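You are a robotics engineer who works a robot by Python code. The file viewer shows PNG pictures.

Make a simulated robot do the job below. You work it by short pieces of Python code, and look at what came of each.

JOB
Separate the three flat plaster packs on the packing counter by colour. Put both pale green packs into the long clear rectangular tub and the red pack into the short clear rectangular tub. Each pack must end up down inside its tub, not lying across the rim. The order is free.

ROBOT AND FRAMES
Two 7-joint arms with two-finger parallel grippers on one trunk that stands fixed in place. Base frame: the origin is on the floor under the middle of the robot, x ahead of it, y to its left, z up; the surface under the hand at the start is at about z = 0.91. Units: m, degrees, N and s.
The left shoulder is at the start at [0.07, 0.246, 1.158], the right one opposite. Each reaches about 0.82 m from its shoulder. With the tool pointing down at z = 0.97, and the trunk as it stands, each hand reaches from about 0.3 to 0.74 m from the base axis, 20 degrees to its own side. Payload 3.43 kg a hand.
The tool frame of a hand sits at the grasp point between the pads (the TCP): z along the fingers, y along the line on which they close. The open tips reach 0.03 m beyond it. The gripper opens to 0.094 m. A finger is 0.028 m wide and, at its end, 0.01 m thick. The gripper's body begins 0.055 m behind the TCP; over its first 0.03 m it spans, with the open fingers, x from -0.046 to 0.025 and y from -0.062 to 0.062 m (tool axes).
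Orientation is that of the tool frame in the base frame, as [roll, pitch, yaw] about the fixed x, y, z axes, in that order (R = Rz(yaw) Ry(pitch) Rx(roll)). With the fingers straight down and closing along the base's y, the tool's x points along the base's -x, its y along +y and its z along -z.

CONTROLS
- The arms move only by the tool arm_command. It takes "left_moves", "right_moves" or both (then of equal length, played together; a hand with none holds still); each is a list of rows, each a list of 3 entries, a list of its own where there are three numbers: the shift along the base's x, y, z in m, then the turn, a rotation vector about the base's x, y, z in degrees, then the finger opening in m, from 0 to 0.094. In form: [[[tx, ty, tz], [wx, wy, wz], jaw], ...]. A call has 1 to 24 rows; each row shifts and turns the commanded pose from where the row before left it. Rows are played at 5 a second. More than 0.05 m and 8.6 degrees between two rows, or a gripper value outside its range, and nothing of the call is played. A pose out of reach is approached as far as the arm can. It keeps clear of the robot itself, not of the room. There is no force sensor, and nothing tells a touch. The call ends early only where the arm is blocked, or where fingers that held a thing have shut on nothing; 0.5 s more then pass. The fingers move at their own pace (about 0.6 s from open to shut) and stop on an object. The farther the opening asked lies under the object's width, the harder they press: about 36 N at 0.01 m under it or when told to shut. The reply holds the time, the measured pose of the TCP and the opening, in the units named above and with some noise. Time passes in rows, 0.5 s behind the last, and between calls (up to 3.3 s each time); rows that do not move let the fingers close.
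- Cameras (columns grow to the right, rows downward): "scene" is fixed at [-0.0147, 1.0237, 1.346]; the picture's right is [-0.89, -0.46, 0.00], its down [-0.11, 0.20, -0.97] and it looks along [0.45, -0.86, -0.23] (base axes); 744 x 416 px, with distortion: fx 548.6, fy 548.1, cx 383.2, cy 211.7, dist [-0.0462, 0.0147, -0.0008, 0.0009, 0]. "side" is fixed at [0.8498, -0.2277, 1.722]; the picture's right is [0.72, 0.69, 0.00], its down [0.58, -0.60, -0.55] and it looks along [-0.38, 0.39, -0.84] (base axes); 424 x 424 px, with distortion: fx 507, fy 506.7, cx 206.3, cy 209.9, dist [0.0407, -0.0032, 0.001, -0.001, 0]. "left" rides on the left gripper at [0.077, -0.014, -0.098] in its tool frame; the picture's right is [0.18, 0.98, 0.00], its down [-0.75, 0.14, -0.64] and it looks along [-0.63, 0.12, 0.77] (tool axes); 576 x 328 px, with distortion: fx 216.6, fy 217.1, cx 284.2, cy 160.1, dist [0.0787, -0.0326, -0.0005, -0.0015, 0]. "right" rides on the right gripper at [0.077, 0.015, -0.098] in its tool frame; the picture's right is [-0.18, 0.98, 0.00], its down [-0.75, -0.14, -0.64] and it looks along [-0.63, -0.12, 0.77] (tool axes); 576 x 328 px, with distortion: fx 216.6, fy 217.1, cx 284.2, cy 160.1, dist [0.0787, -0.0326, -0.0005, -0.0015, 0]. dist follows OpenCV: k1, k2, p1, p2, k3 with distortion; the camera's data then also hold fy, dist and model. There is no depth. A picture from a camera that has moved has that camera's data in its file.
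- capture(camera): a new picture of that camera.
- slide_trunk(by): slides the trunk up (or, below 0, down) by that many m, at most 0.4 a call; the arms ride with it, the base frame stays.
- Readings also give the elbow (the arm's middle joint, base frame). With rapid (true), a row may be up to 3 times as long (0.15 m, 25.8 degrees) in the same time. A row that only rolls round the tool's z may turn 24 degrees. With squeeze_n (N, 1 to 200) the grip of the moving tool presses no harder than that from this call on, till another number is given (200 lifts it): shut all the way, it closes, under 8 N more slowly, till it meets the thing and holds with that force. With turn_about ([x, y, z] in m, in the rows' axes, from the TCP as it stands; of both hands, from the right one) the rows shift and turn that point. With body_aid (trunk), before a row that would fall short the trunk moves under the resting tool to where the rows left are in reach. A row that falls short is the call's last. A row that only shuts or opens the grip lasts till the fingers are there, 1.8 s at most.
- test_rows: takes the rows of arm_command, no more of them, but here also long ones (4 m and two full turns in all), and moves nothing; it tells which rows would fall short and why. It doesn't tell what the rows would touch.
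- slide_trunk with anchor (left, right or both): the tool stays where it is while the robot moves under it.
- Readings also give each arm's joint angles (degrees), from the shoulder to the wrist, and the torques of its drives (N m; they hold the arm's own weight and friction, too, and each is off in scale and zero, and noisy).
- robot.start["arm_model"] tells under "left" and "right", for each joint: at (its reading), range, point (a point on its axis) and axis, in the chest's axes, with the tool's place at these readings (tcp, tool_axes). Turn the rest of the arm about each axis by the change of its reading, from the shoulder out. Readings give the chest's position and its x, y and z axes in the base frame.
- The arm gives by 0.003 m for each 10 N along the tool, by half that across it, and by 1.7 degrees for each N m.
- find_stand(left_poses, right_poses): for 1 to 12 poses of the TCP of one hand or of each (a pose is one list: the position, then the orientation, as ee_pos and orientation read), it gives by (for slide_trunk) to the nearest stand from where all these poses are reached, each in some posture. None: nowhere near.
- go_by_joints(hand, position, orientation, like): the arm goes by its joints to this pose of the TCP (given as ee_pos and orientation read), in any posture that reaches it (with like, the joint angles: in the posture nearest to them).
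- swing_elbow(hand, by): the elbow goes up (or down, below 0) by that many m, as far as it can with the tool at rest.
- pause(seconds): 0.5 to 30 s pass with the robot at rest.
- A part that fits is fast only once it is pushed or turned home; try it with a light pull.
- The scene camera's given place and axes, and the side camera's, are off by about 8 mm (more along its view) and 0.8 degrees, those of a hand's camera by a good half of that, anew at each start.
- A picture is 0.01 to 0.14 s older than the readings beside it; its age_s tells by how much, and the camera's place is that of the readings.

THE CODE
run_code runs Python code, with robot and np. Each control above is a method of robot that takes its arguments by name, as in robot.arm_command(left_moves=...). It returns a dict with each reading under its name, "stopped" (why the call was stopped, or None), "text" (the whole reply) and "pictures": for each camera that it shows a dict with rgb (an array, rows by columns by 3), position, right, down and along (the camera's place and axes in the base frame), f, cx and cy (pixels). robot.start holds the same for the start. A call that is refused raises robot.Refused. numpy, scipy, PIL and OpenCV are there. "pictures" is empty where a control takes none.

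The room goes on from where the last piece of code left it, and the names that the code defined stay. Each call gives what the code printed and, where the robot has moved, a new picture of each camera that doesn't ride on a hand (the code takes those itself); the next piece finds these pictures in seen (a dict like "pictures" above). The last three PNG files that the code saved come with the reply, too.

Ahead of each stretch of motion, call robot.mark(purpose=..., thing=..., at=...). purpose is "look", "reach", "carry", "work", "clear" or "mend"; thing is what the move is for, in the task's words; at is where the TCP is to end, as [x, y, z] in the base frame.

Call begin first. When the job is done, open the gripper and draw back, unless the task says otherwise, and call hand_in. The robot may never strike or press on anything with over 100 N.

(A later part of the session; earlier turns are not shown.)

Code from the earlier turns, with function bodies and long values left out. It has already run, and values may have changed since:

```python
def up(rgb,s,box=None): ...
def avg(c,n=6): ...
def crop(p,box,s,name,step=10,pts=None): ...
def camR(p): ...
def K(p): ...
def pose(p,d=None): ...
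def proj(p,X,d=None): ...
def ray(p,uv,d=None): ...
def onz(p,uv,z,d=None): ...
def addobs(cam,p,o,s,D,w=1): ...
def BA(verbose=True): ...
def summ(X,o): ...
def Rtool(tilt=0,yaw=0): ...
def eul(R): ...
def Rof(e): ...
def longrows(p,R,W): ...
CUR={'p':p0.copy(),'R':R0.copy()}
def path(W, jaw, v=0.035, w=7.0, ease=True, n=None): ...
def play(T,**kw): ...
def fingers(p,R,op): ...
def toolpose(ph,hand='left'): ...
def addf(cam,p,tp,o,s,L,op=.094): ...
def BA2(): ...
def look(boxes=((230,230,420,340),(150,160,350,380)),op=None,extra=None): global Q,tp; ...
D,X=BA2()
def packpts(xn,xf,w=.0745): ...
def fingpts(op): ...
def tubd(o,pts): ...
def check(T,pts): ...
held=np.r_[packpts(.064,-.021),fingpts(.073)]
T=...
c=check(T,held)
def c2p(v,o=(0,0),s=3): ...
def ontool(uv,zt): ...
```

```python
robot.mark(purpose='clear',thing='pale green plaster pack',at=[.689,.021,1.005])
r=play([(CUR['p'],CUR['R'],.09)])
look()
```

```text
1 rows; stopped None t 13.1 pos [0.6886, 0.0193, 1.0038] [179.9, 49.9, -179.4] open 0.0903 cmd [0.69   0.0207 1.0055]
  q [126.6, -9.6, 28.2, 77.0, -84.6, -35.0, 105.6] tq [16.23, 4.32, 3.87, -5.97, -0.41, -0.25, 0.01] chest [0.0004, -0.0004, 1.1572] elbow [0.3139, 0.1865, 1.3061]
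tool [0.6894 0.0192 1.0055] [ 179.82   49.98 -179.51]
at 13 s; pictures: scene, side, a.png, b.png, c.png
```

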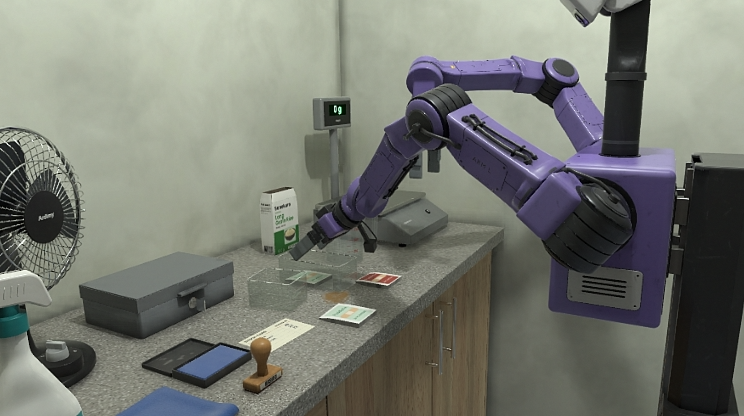

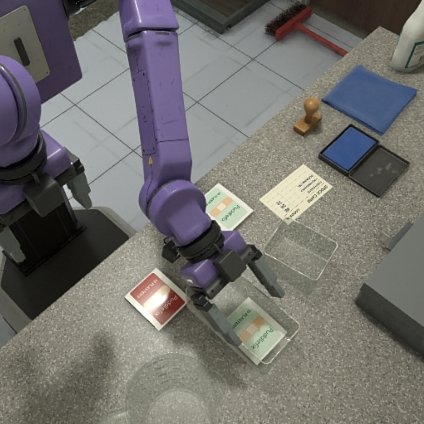

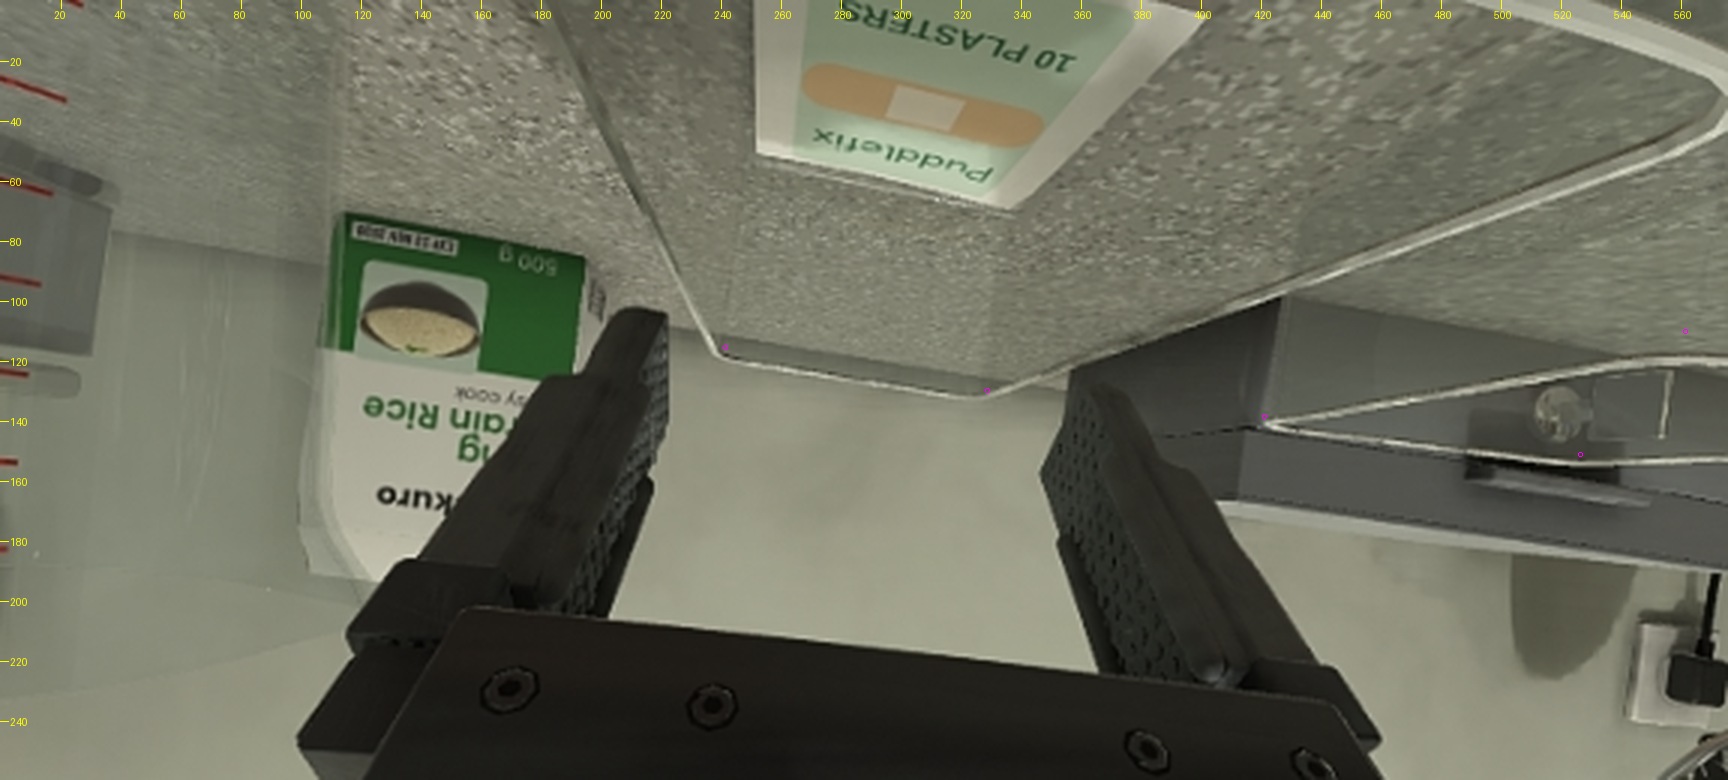

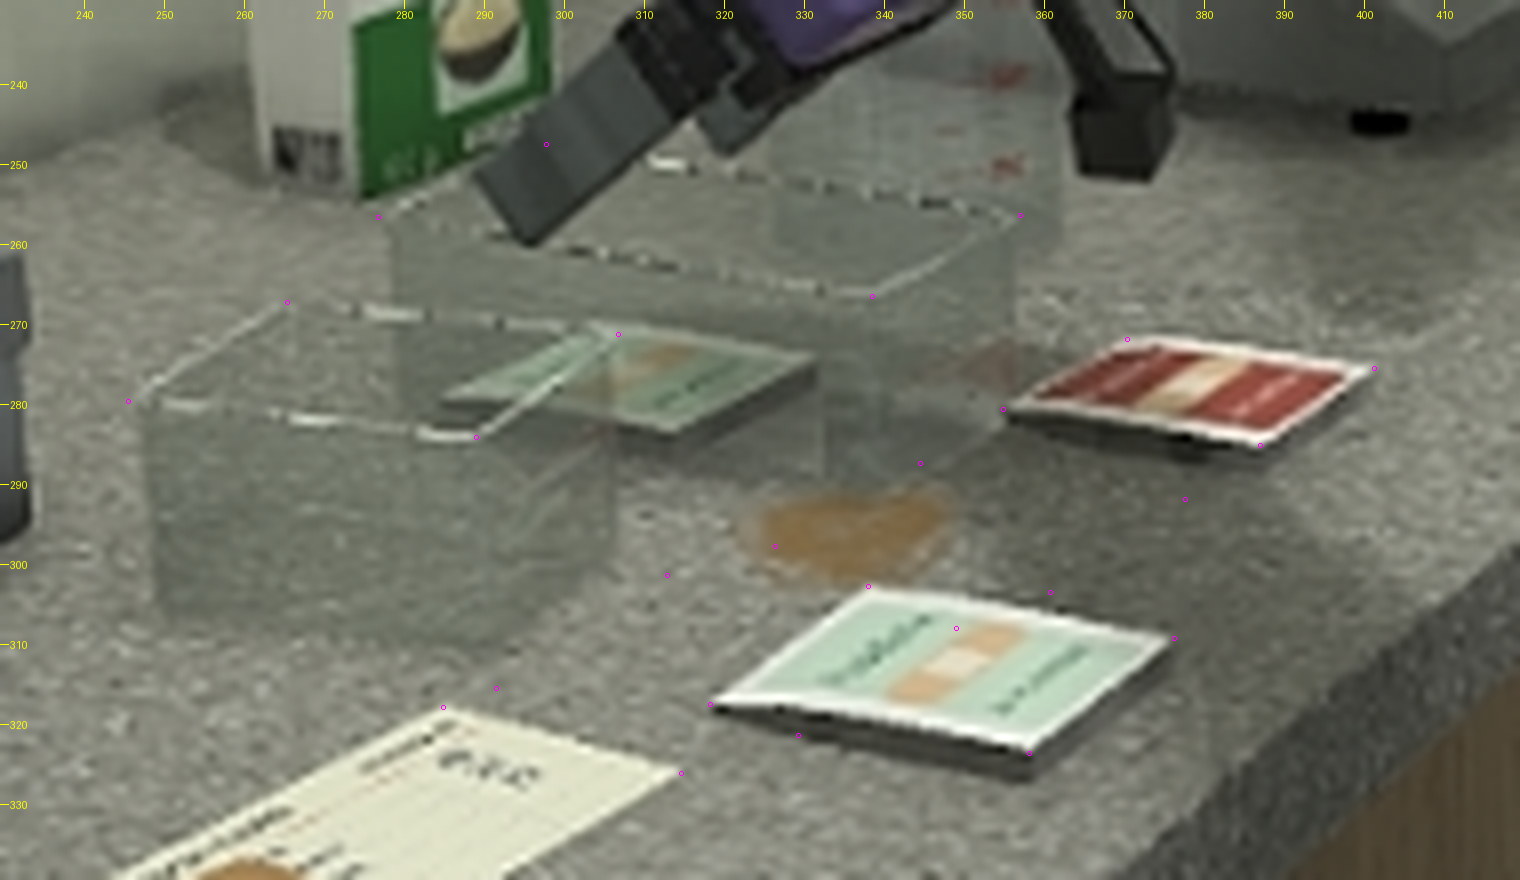

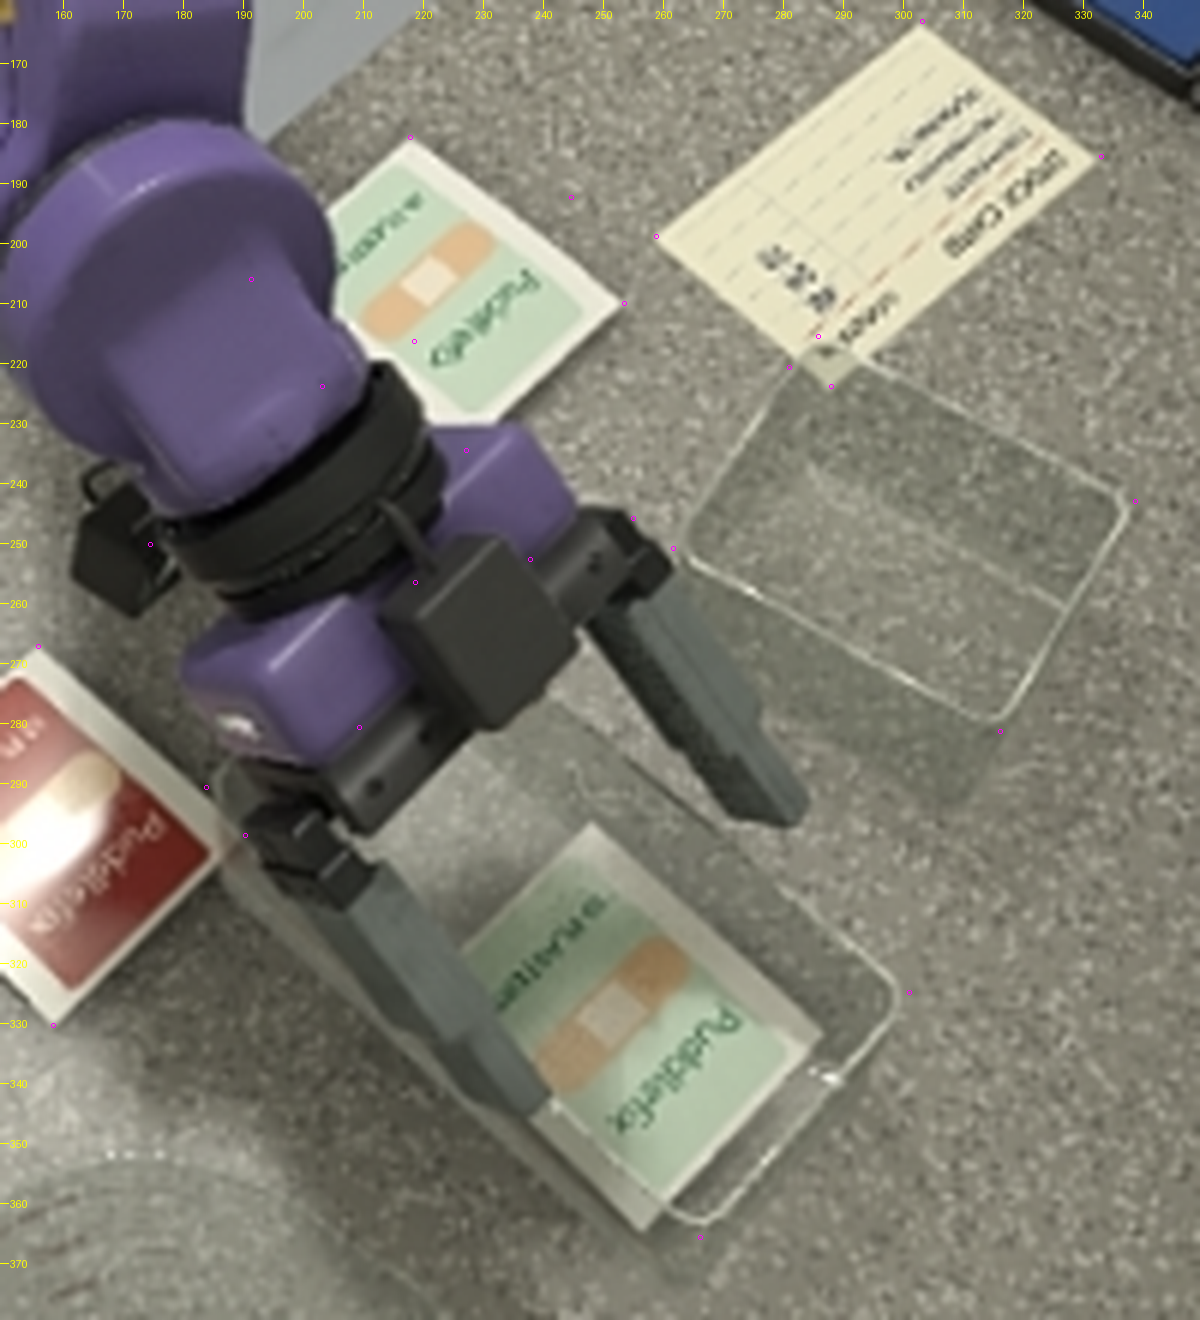

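```python
T=path([([.665,.03,1.045],Rtool(44,.5)),([.539,.1643,1.045],Rtool(0,1.)),([.539,.1643,.985],Rtool(0,1.)),([.539,.1643,.9405],Rtool(0,1.))],.094,v=.033,w=7.8)
c=check(T,fingpts(.094))
assert c[1:,:2].min()>.008
robot.mark(purpose='reach',thing='second pale green plaster pack',at=[.538,.164,.940])
r=play(T)
look()
```

```text
[0.683 0.024 1.015] [0.0092 0.0459 0.9777]
[0.667 0.035 1.029] [0.0175 0.0427 0.9877]
[0.645 0.053 1.039] [0.0297 0.0375 0.9997]
[0.624 0.074 1.044] [0.0434 0.0374 1.0075]
[0.603 0.096 1.045] [0.0422 0.0442 1.0109]
[0.583 0.117 1.044] [0.0417 0.0524 1.0115]
[0.563 0.139 1.04 ] [0.0456 0.0566 1.0087]
[0.544 0.159 1.029] [0.0511 0.0648 0.9987]
[0.539 0.164 1.001] [0.0605 0.073  0.9709]
[0.539 0.164 0.971] [0.0566 0.0745 0.9407]
[0.539 0.164 0.951] [0.0566 0.0745 0.9206]
[0.539 0.164 0.94 ] [0.0566 0.0745 0.9105]
12 rows; stopped None t 16.1 pos [0.5389, 0.1641, 0.9411] [180.0, 0.1, -179.0] open 0.0941 cmd [0.539  0.1643 0.9405]
  q [124.1, 24.2, 38.6, 92.2, -35.9, -68.6, 63.0] tq [15.31, 0.09, 7.34, -3.04, -0.12, 0.02, 0.04] chest [0.0005, -0.0001, 1.1576] elbow [0.3069, 0.3465, 1.2922]
tool [0.539  0.1654 0.9405] [-1.7998e+02  4.0000e-02 -1.7903e+02]
at 16 s; pictures: scene, side, a.png, b.png, c.png
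```

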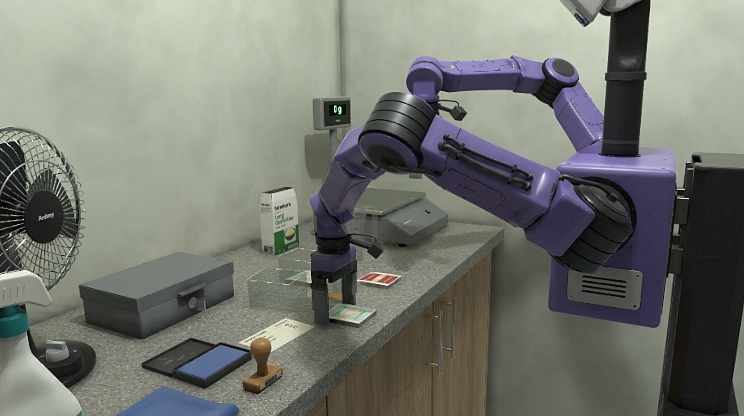

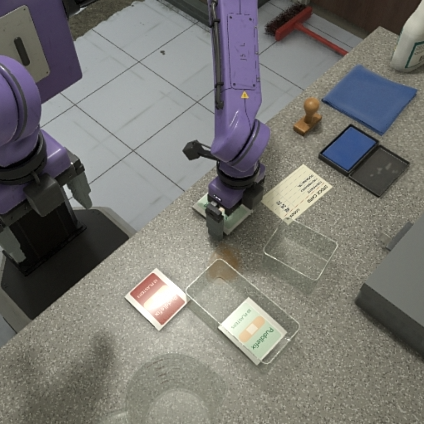

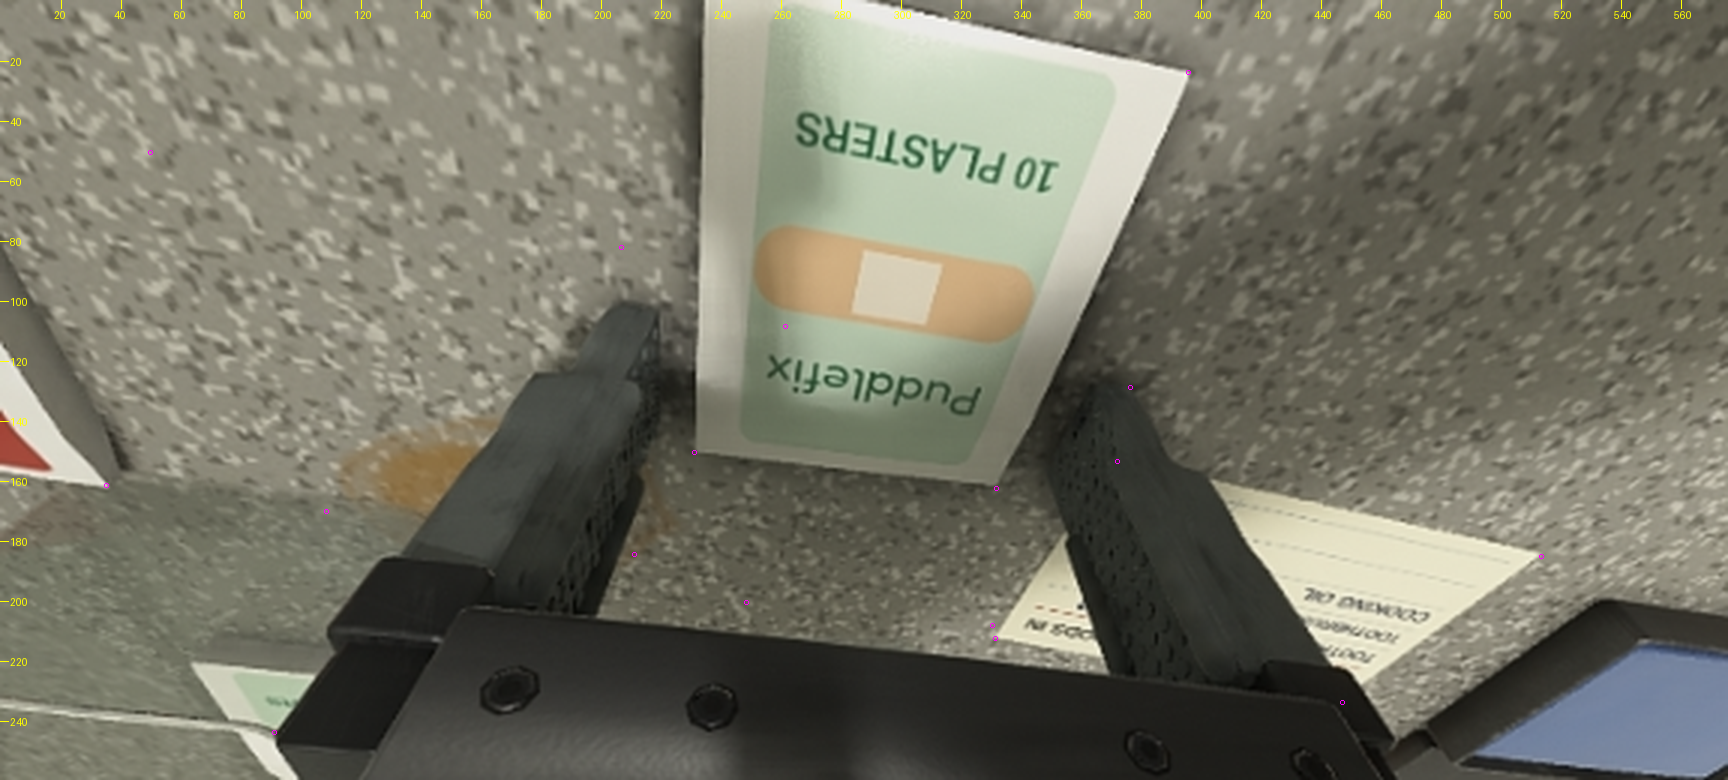

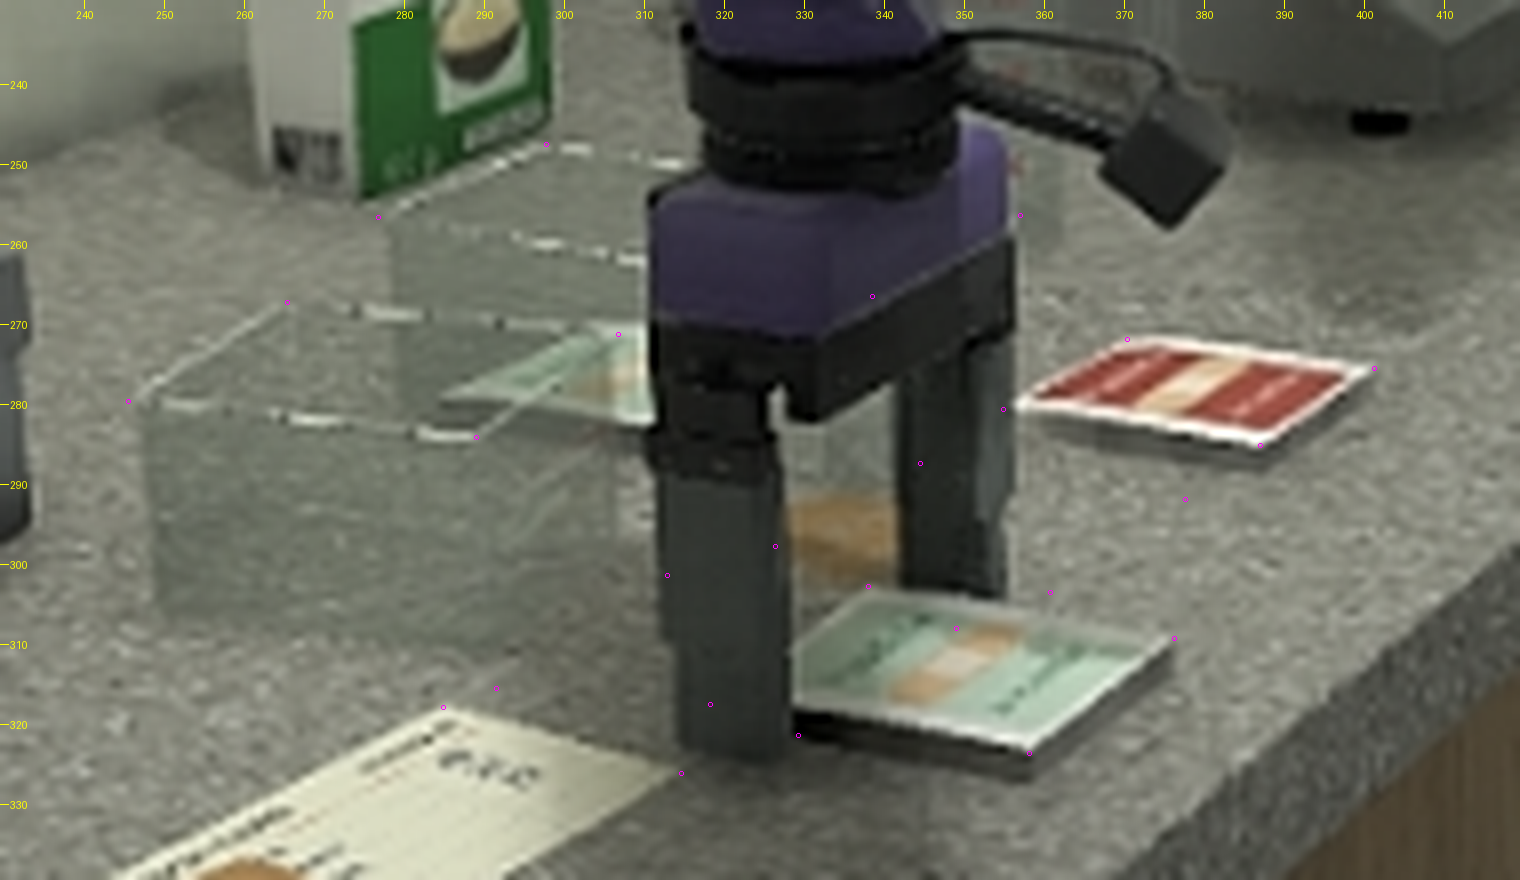

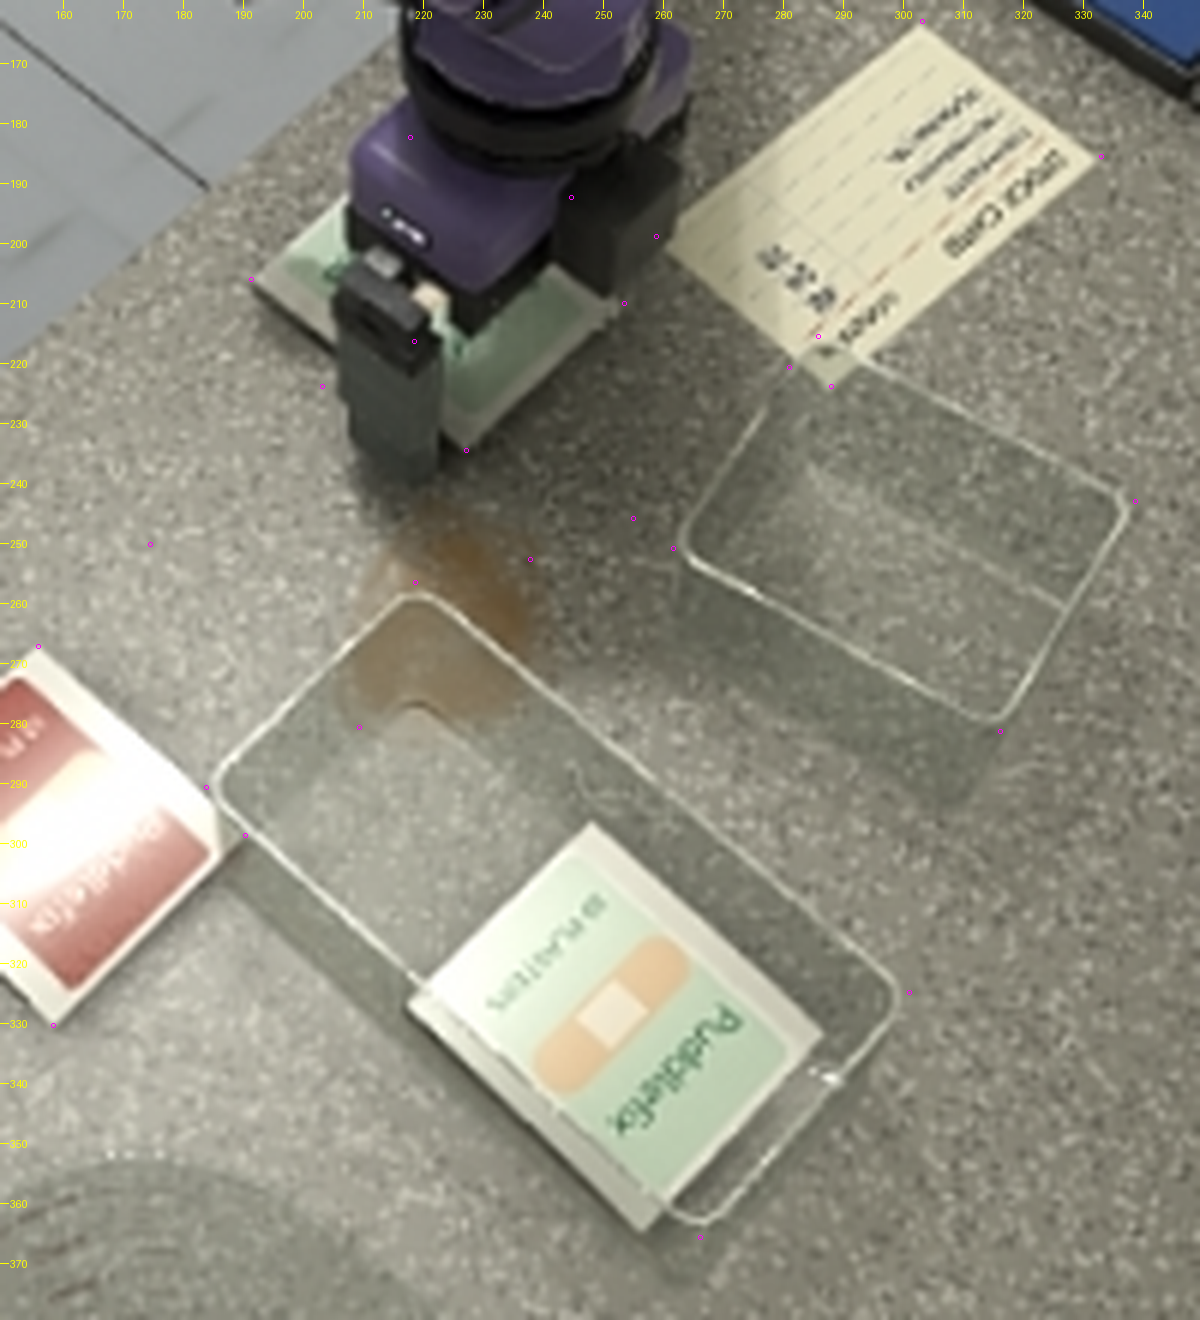

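```python
held=np.r_[packpts(.071,-.019),fingpts(.073)]
T=path([([.539,.1643,.985],Rtool(0,1.)),([.55,.13,1.06],Rtool(14,1.)),([.636,.021,1.08],Rtool(49,.5)),([.639,.021,1.058],Rtool(50,.5))],.055,v=.031,w=7.5)
c=check(T,held); assert c[:,:2].min()>.008
tt=robot.test_rows(left_moves=longrows(CUR['p'],CUR['R'],T+[([.639,.021,1.005],Rtool(50,.5),.055)]))['text']; print(tt)
assert 'every row is in reach' in tt
r=play([(CUR['p'],CUR['R'],.055)],squeeze_n=14)
assert .069<r['left_opening']<.077
robot.mark(purpose='carry',thing='second pale green plaster pack into the long clear tub',at=[.638,.021,1.005])
r=play(T)
look()
```

```text
[0.539 0.164 0.952] [0.0638 0.0683 0.9114]
[0.54  0.161 0.976] [0.0613 0.0669 0.9257]
[0.542 0.154 1.004] [0.0596 0.0637 0.9485]
[0.546 0.143 1.031] [0.056  0.0633 0.9726]
[0.557 0.124 1.051] [0.0561 0.068  0.9916]
[0.572 0.103 1.062] [0.0611 0.074  1.0021]
[0.589 0.081 1.069] [0.0576 0.0789 1.0056]
[0.606 0.059 1.072] [0.0441 0.0745 1.0042]
[0.624 0.037 1.072] [0.03   0.0699 1.0001]
[0.636 0.024 1.066] [0.0218 0.0679 0.992 ]
[0.639 0.021 1.058] [0.0135 0.0661 0.983 ]
every row is in reach
1 rows; stopped None t 17.4 pos [0.5391, 0.164, 0.9416] [180.0, 0.0, -179.0] open 0.0728 cmd [0.539  0.1643 0.9405]
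  q [124.1, 24.2, 38.6, 92.1, -35.8, -68.7, 62.9] tq [15.44, 0.34, 7.61, -3.32, -0.02, -0.1, 0.02] chest [0.0004, -0.0002, 1.1576] elbow [0.3069, 0.3465, 1.2922]
11 rows; stopped None t 20.4 pos [0.6384, 0.0191, 1.0576] [-179.9, 50.0, -179.3] open 0.0721 cmd [0.639 0.021 1.058]
  q [139.2, -5.4, 33.0, 91.1, -82.9, -38.9, 109.0] tq [15.2, 5.14, 3.89, -5.41, -0.51, -0.18, 0.04] chest [0.0004, -0.0003, 1.1574] elbow [0.2799, 0.2037, 1.3574]
tool [0.6376 0.0212 1.0573] [-179.96   50.02 -179.24]
at 20 s; pictures: scene, side, a.png, b.png, c.png
```

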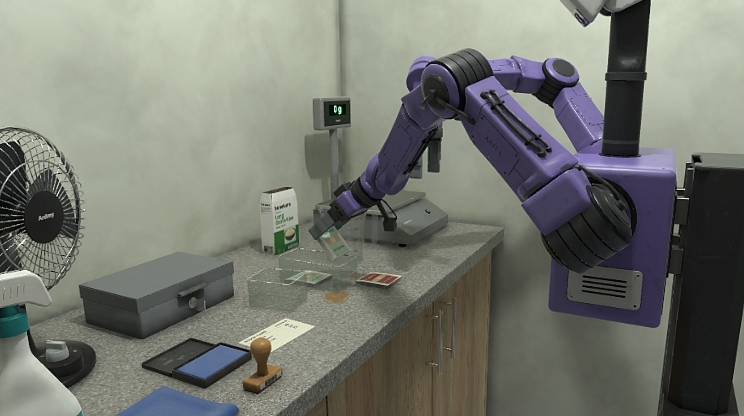

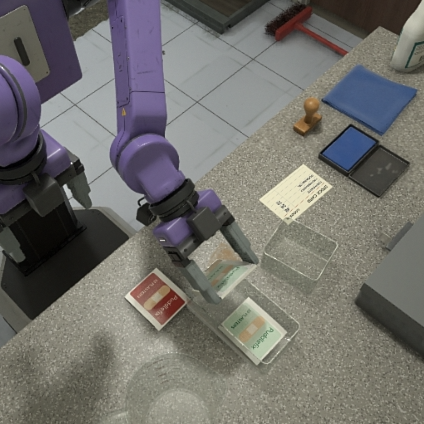

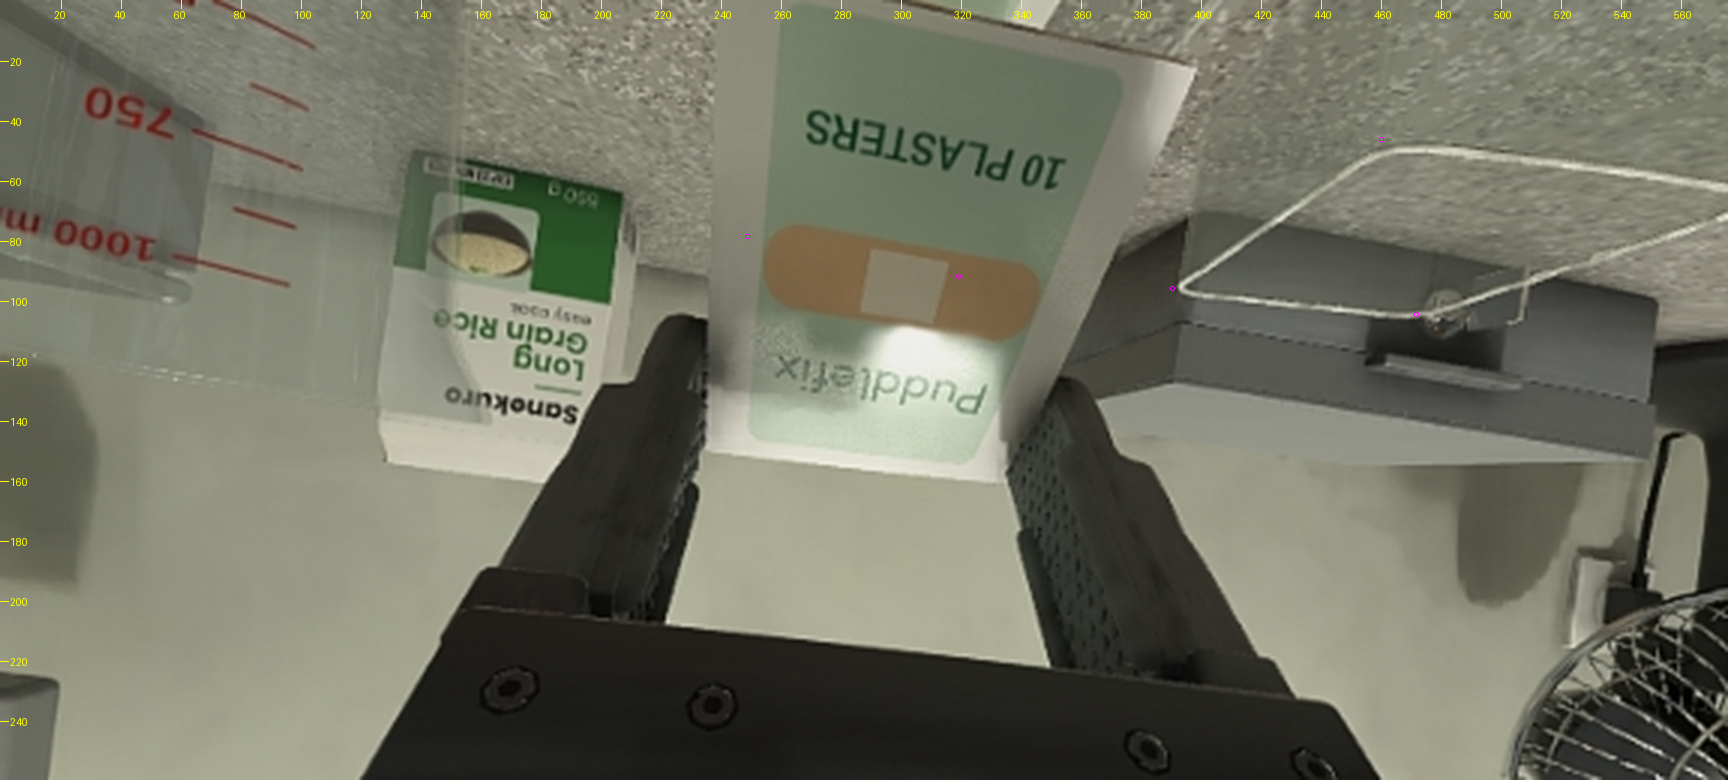

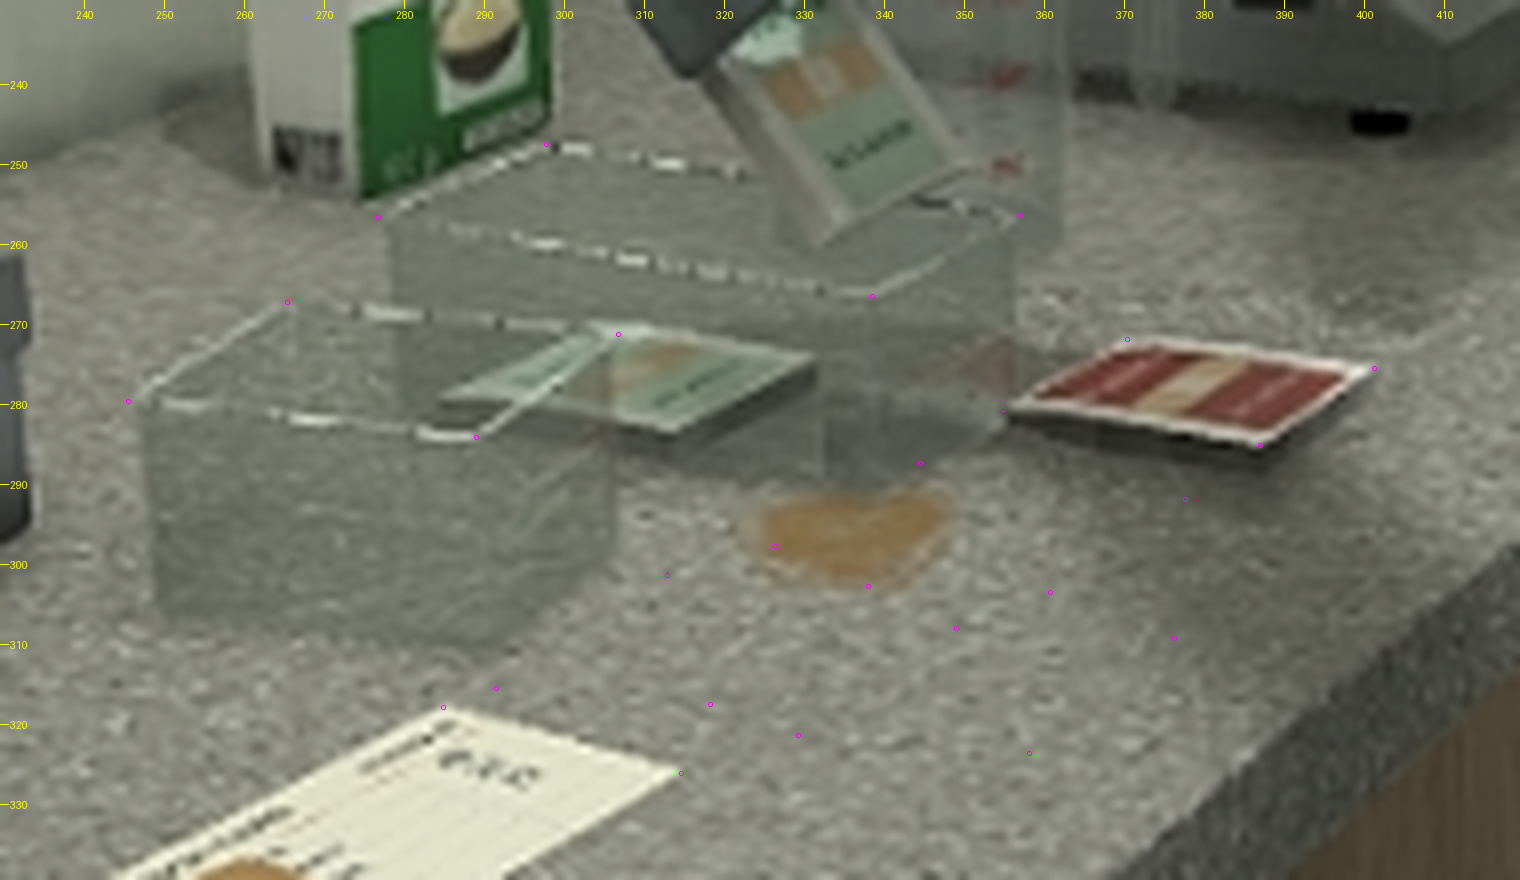

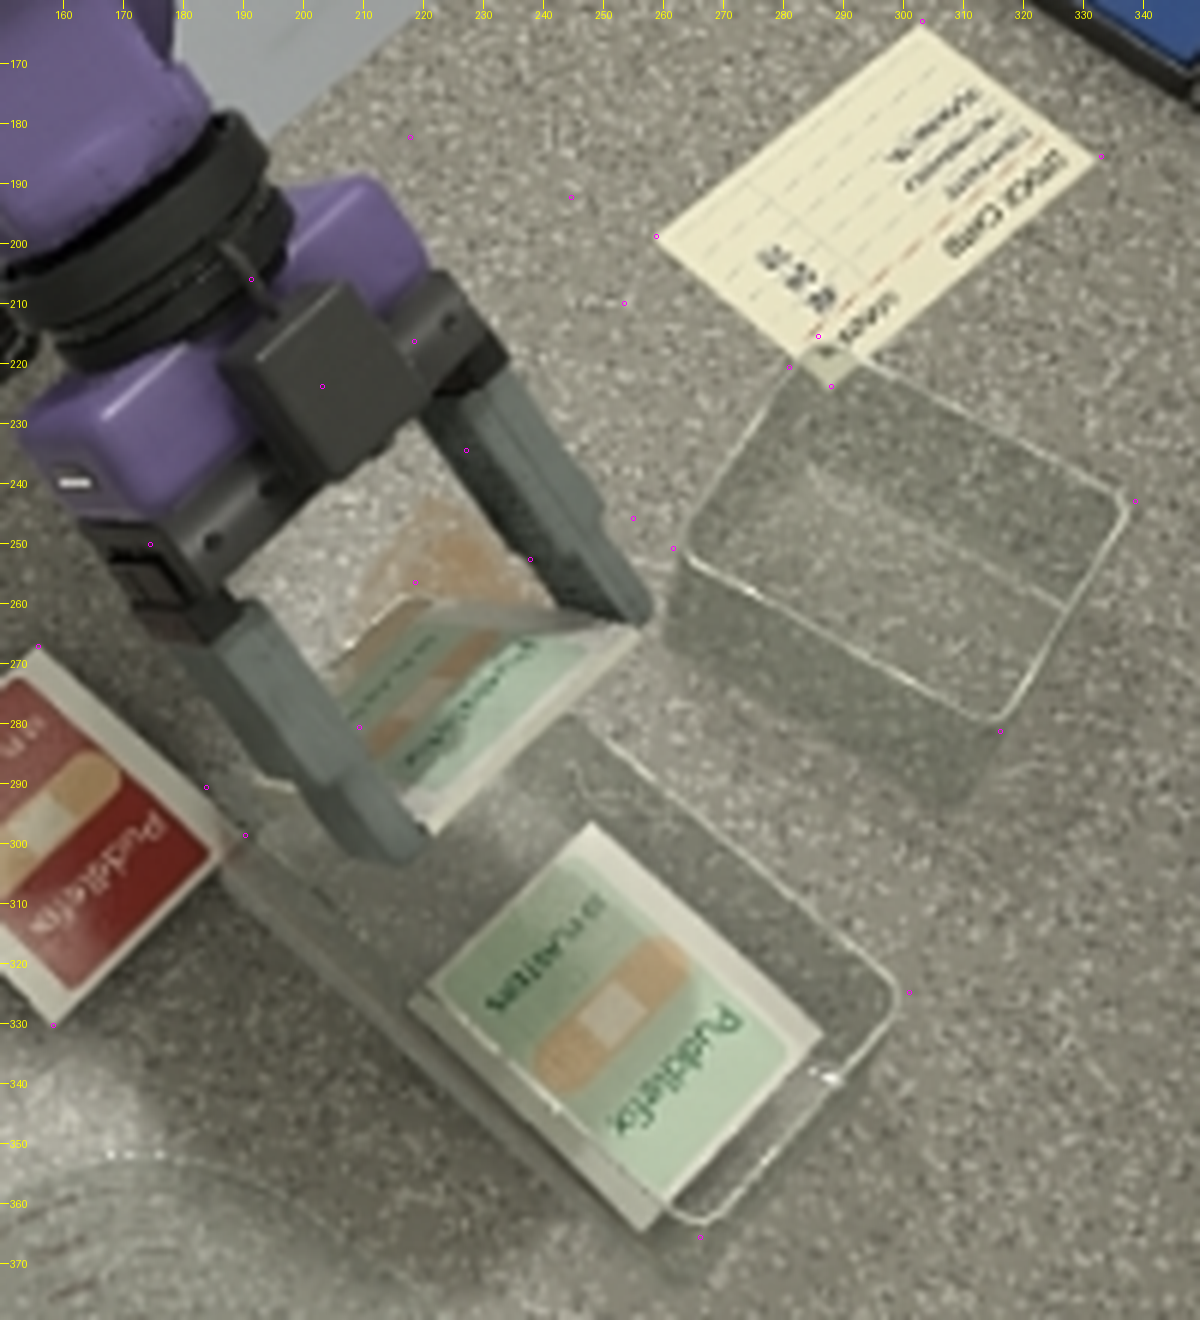

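```python
print(ontool(c2p((1197,68)),.023).round(4),onz(Q['left'],c2p((1205,8)),.9703,D['left']).round(4))
r=play(path([([.639,.021,1.0055],Rtool(50,.5))],.055,v=.018))
look()
```

```text
[0.6085 0.0569 0.9874] [0.6184 0.0624 0.9703]
5 rows; stopped None t 21.8 pos [0.6383, 0.0195, 1.0059] [-180.0, 50.0, -179.3] open 0.0721 cmd [0.639  0.021  1.0055]
  q [134.1, -9.0, 29.7, 90.8, -92.7, -36.7, 119.8] tq [14.69, 5.02, 3.43, -5.36, -0.46, -0.3, 0.06] chest [0.0004, -0.0004, 1.1577] elbow [0.2937, 0.1878, 1.3376]
tool [0.6394 0.0208 1.0061] [ 179.97   50.04 -179.24]
at 22 s; pictures: scene, side, a.png, b.png, c.png
```

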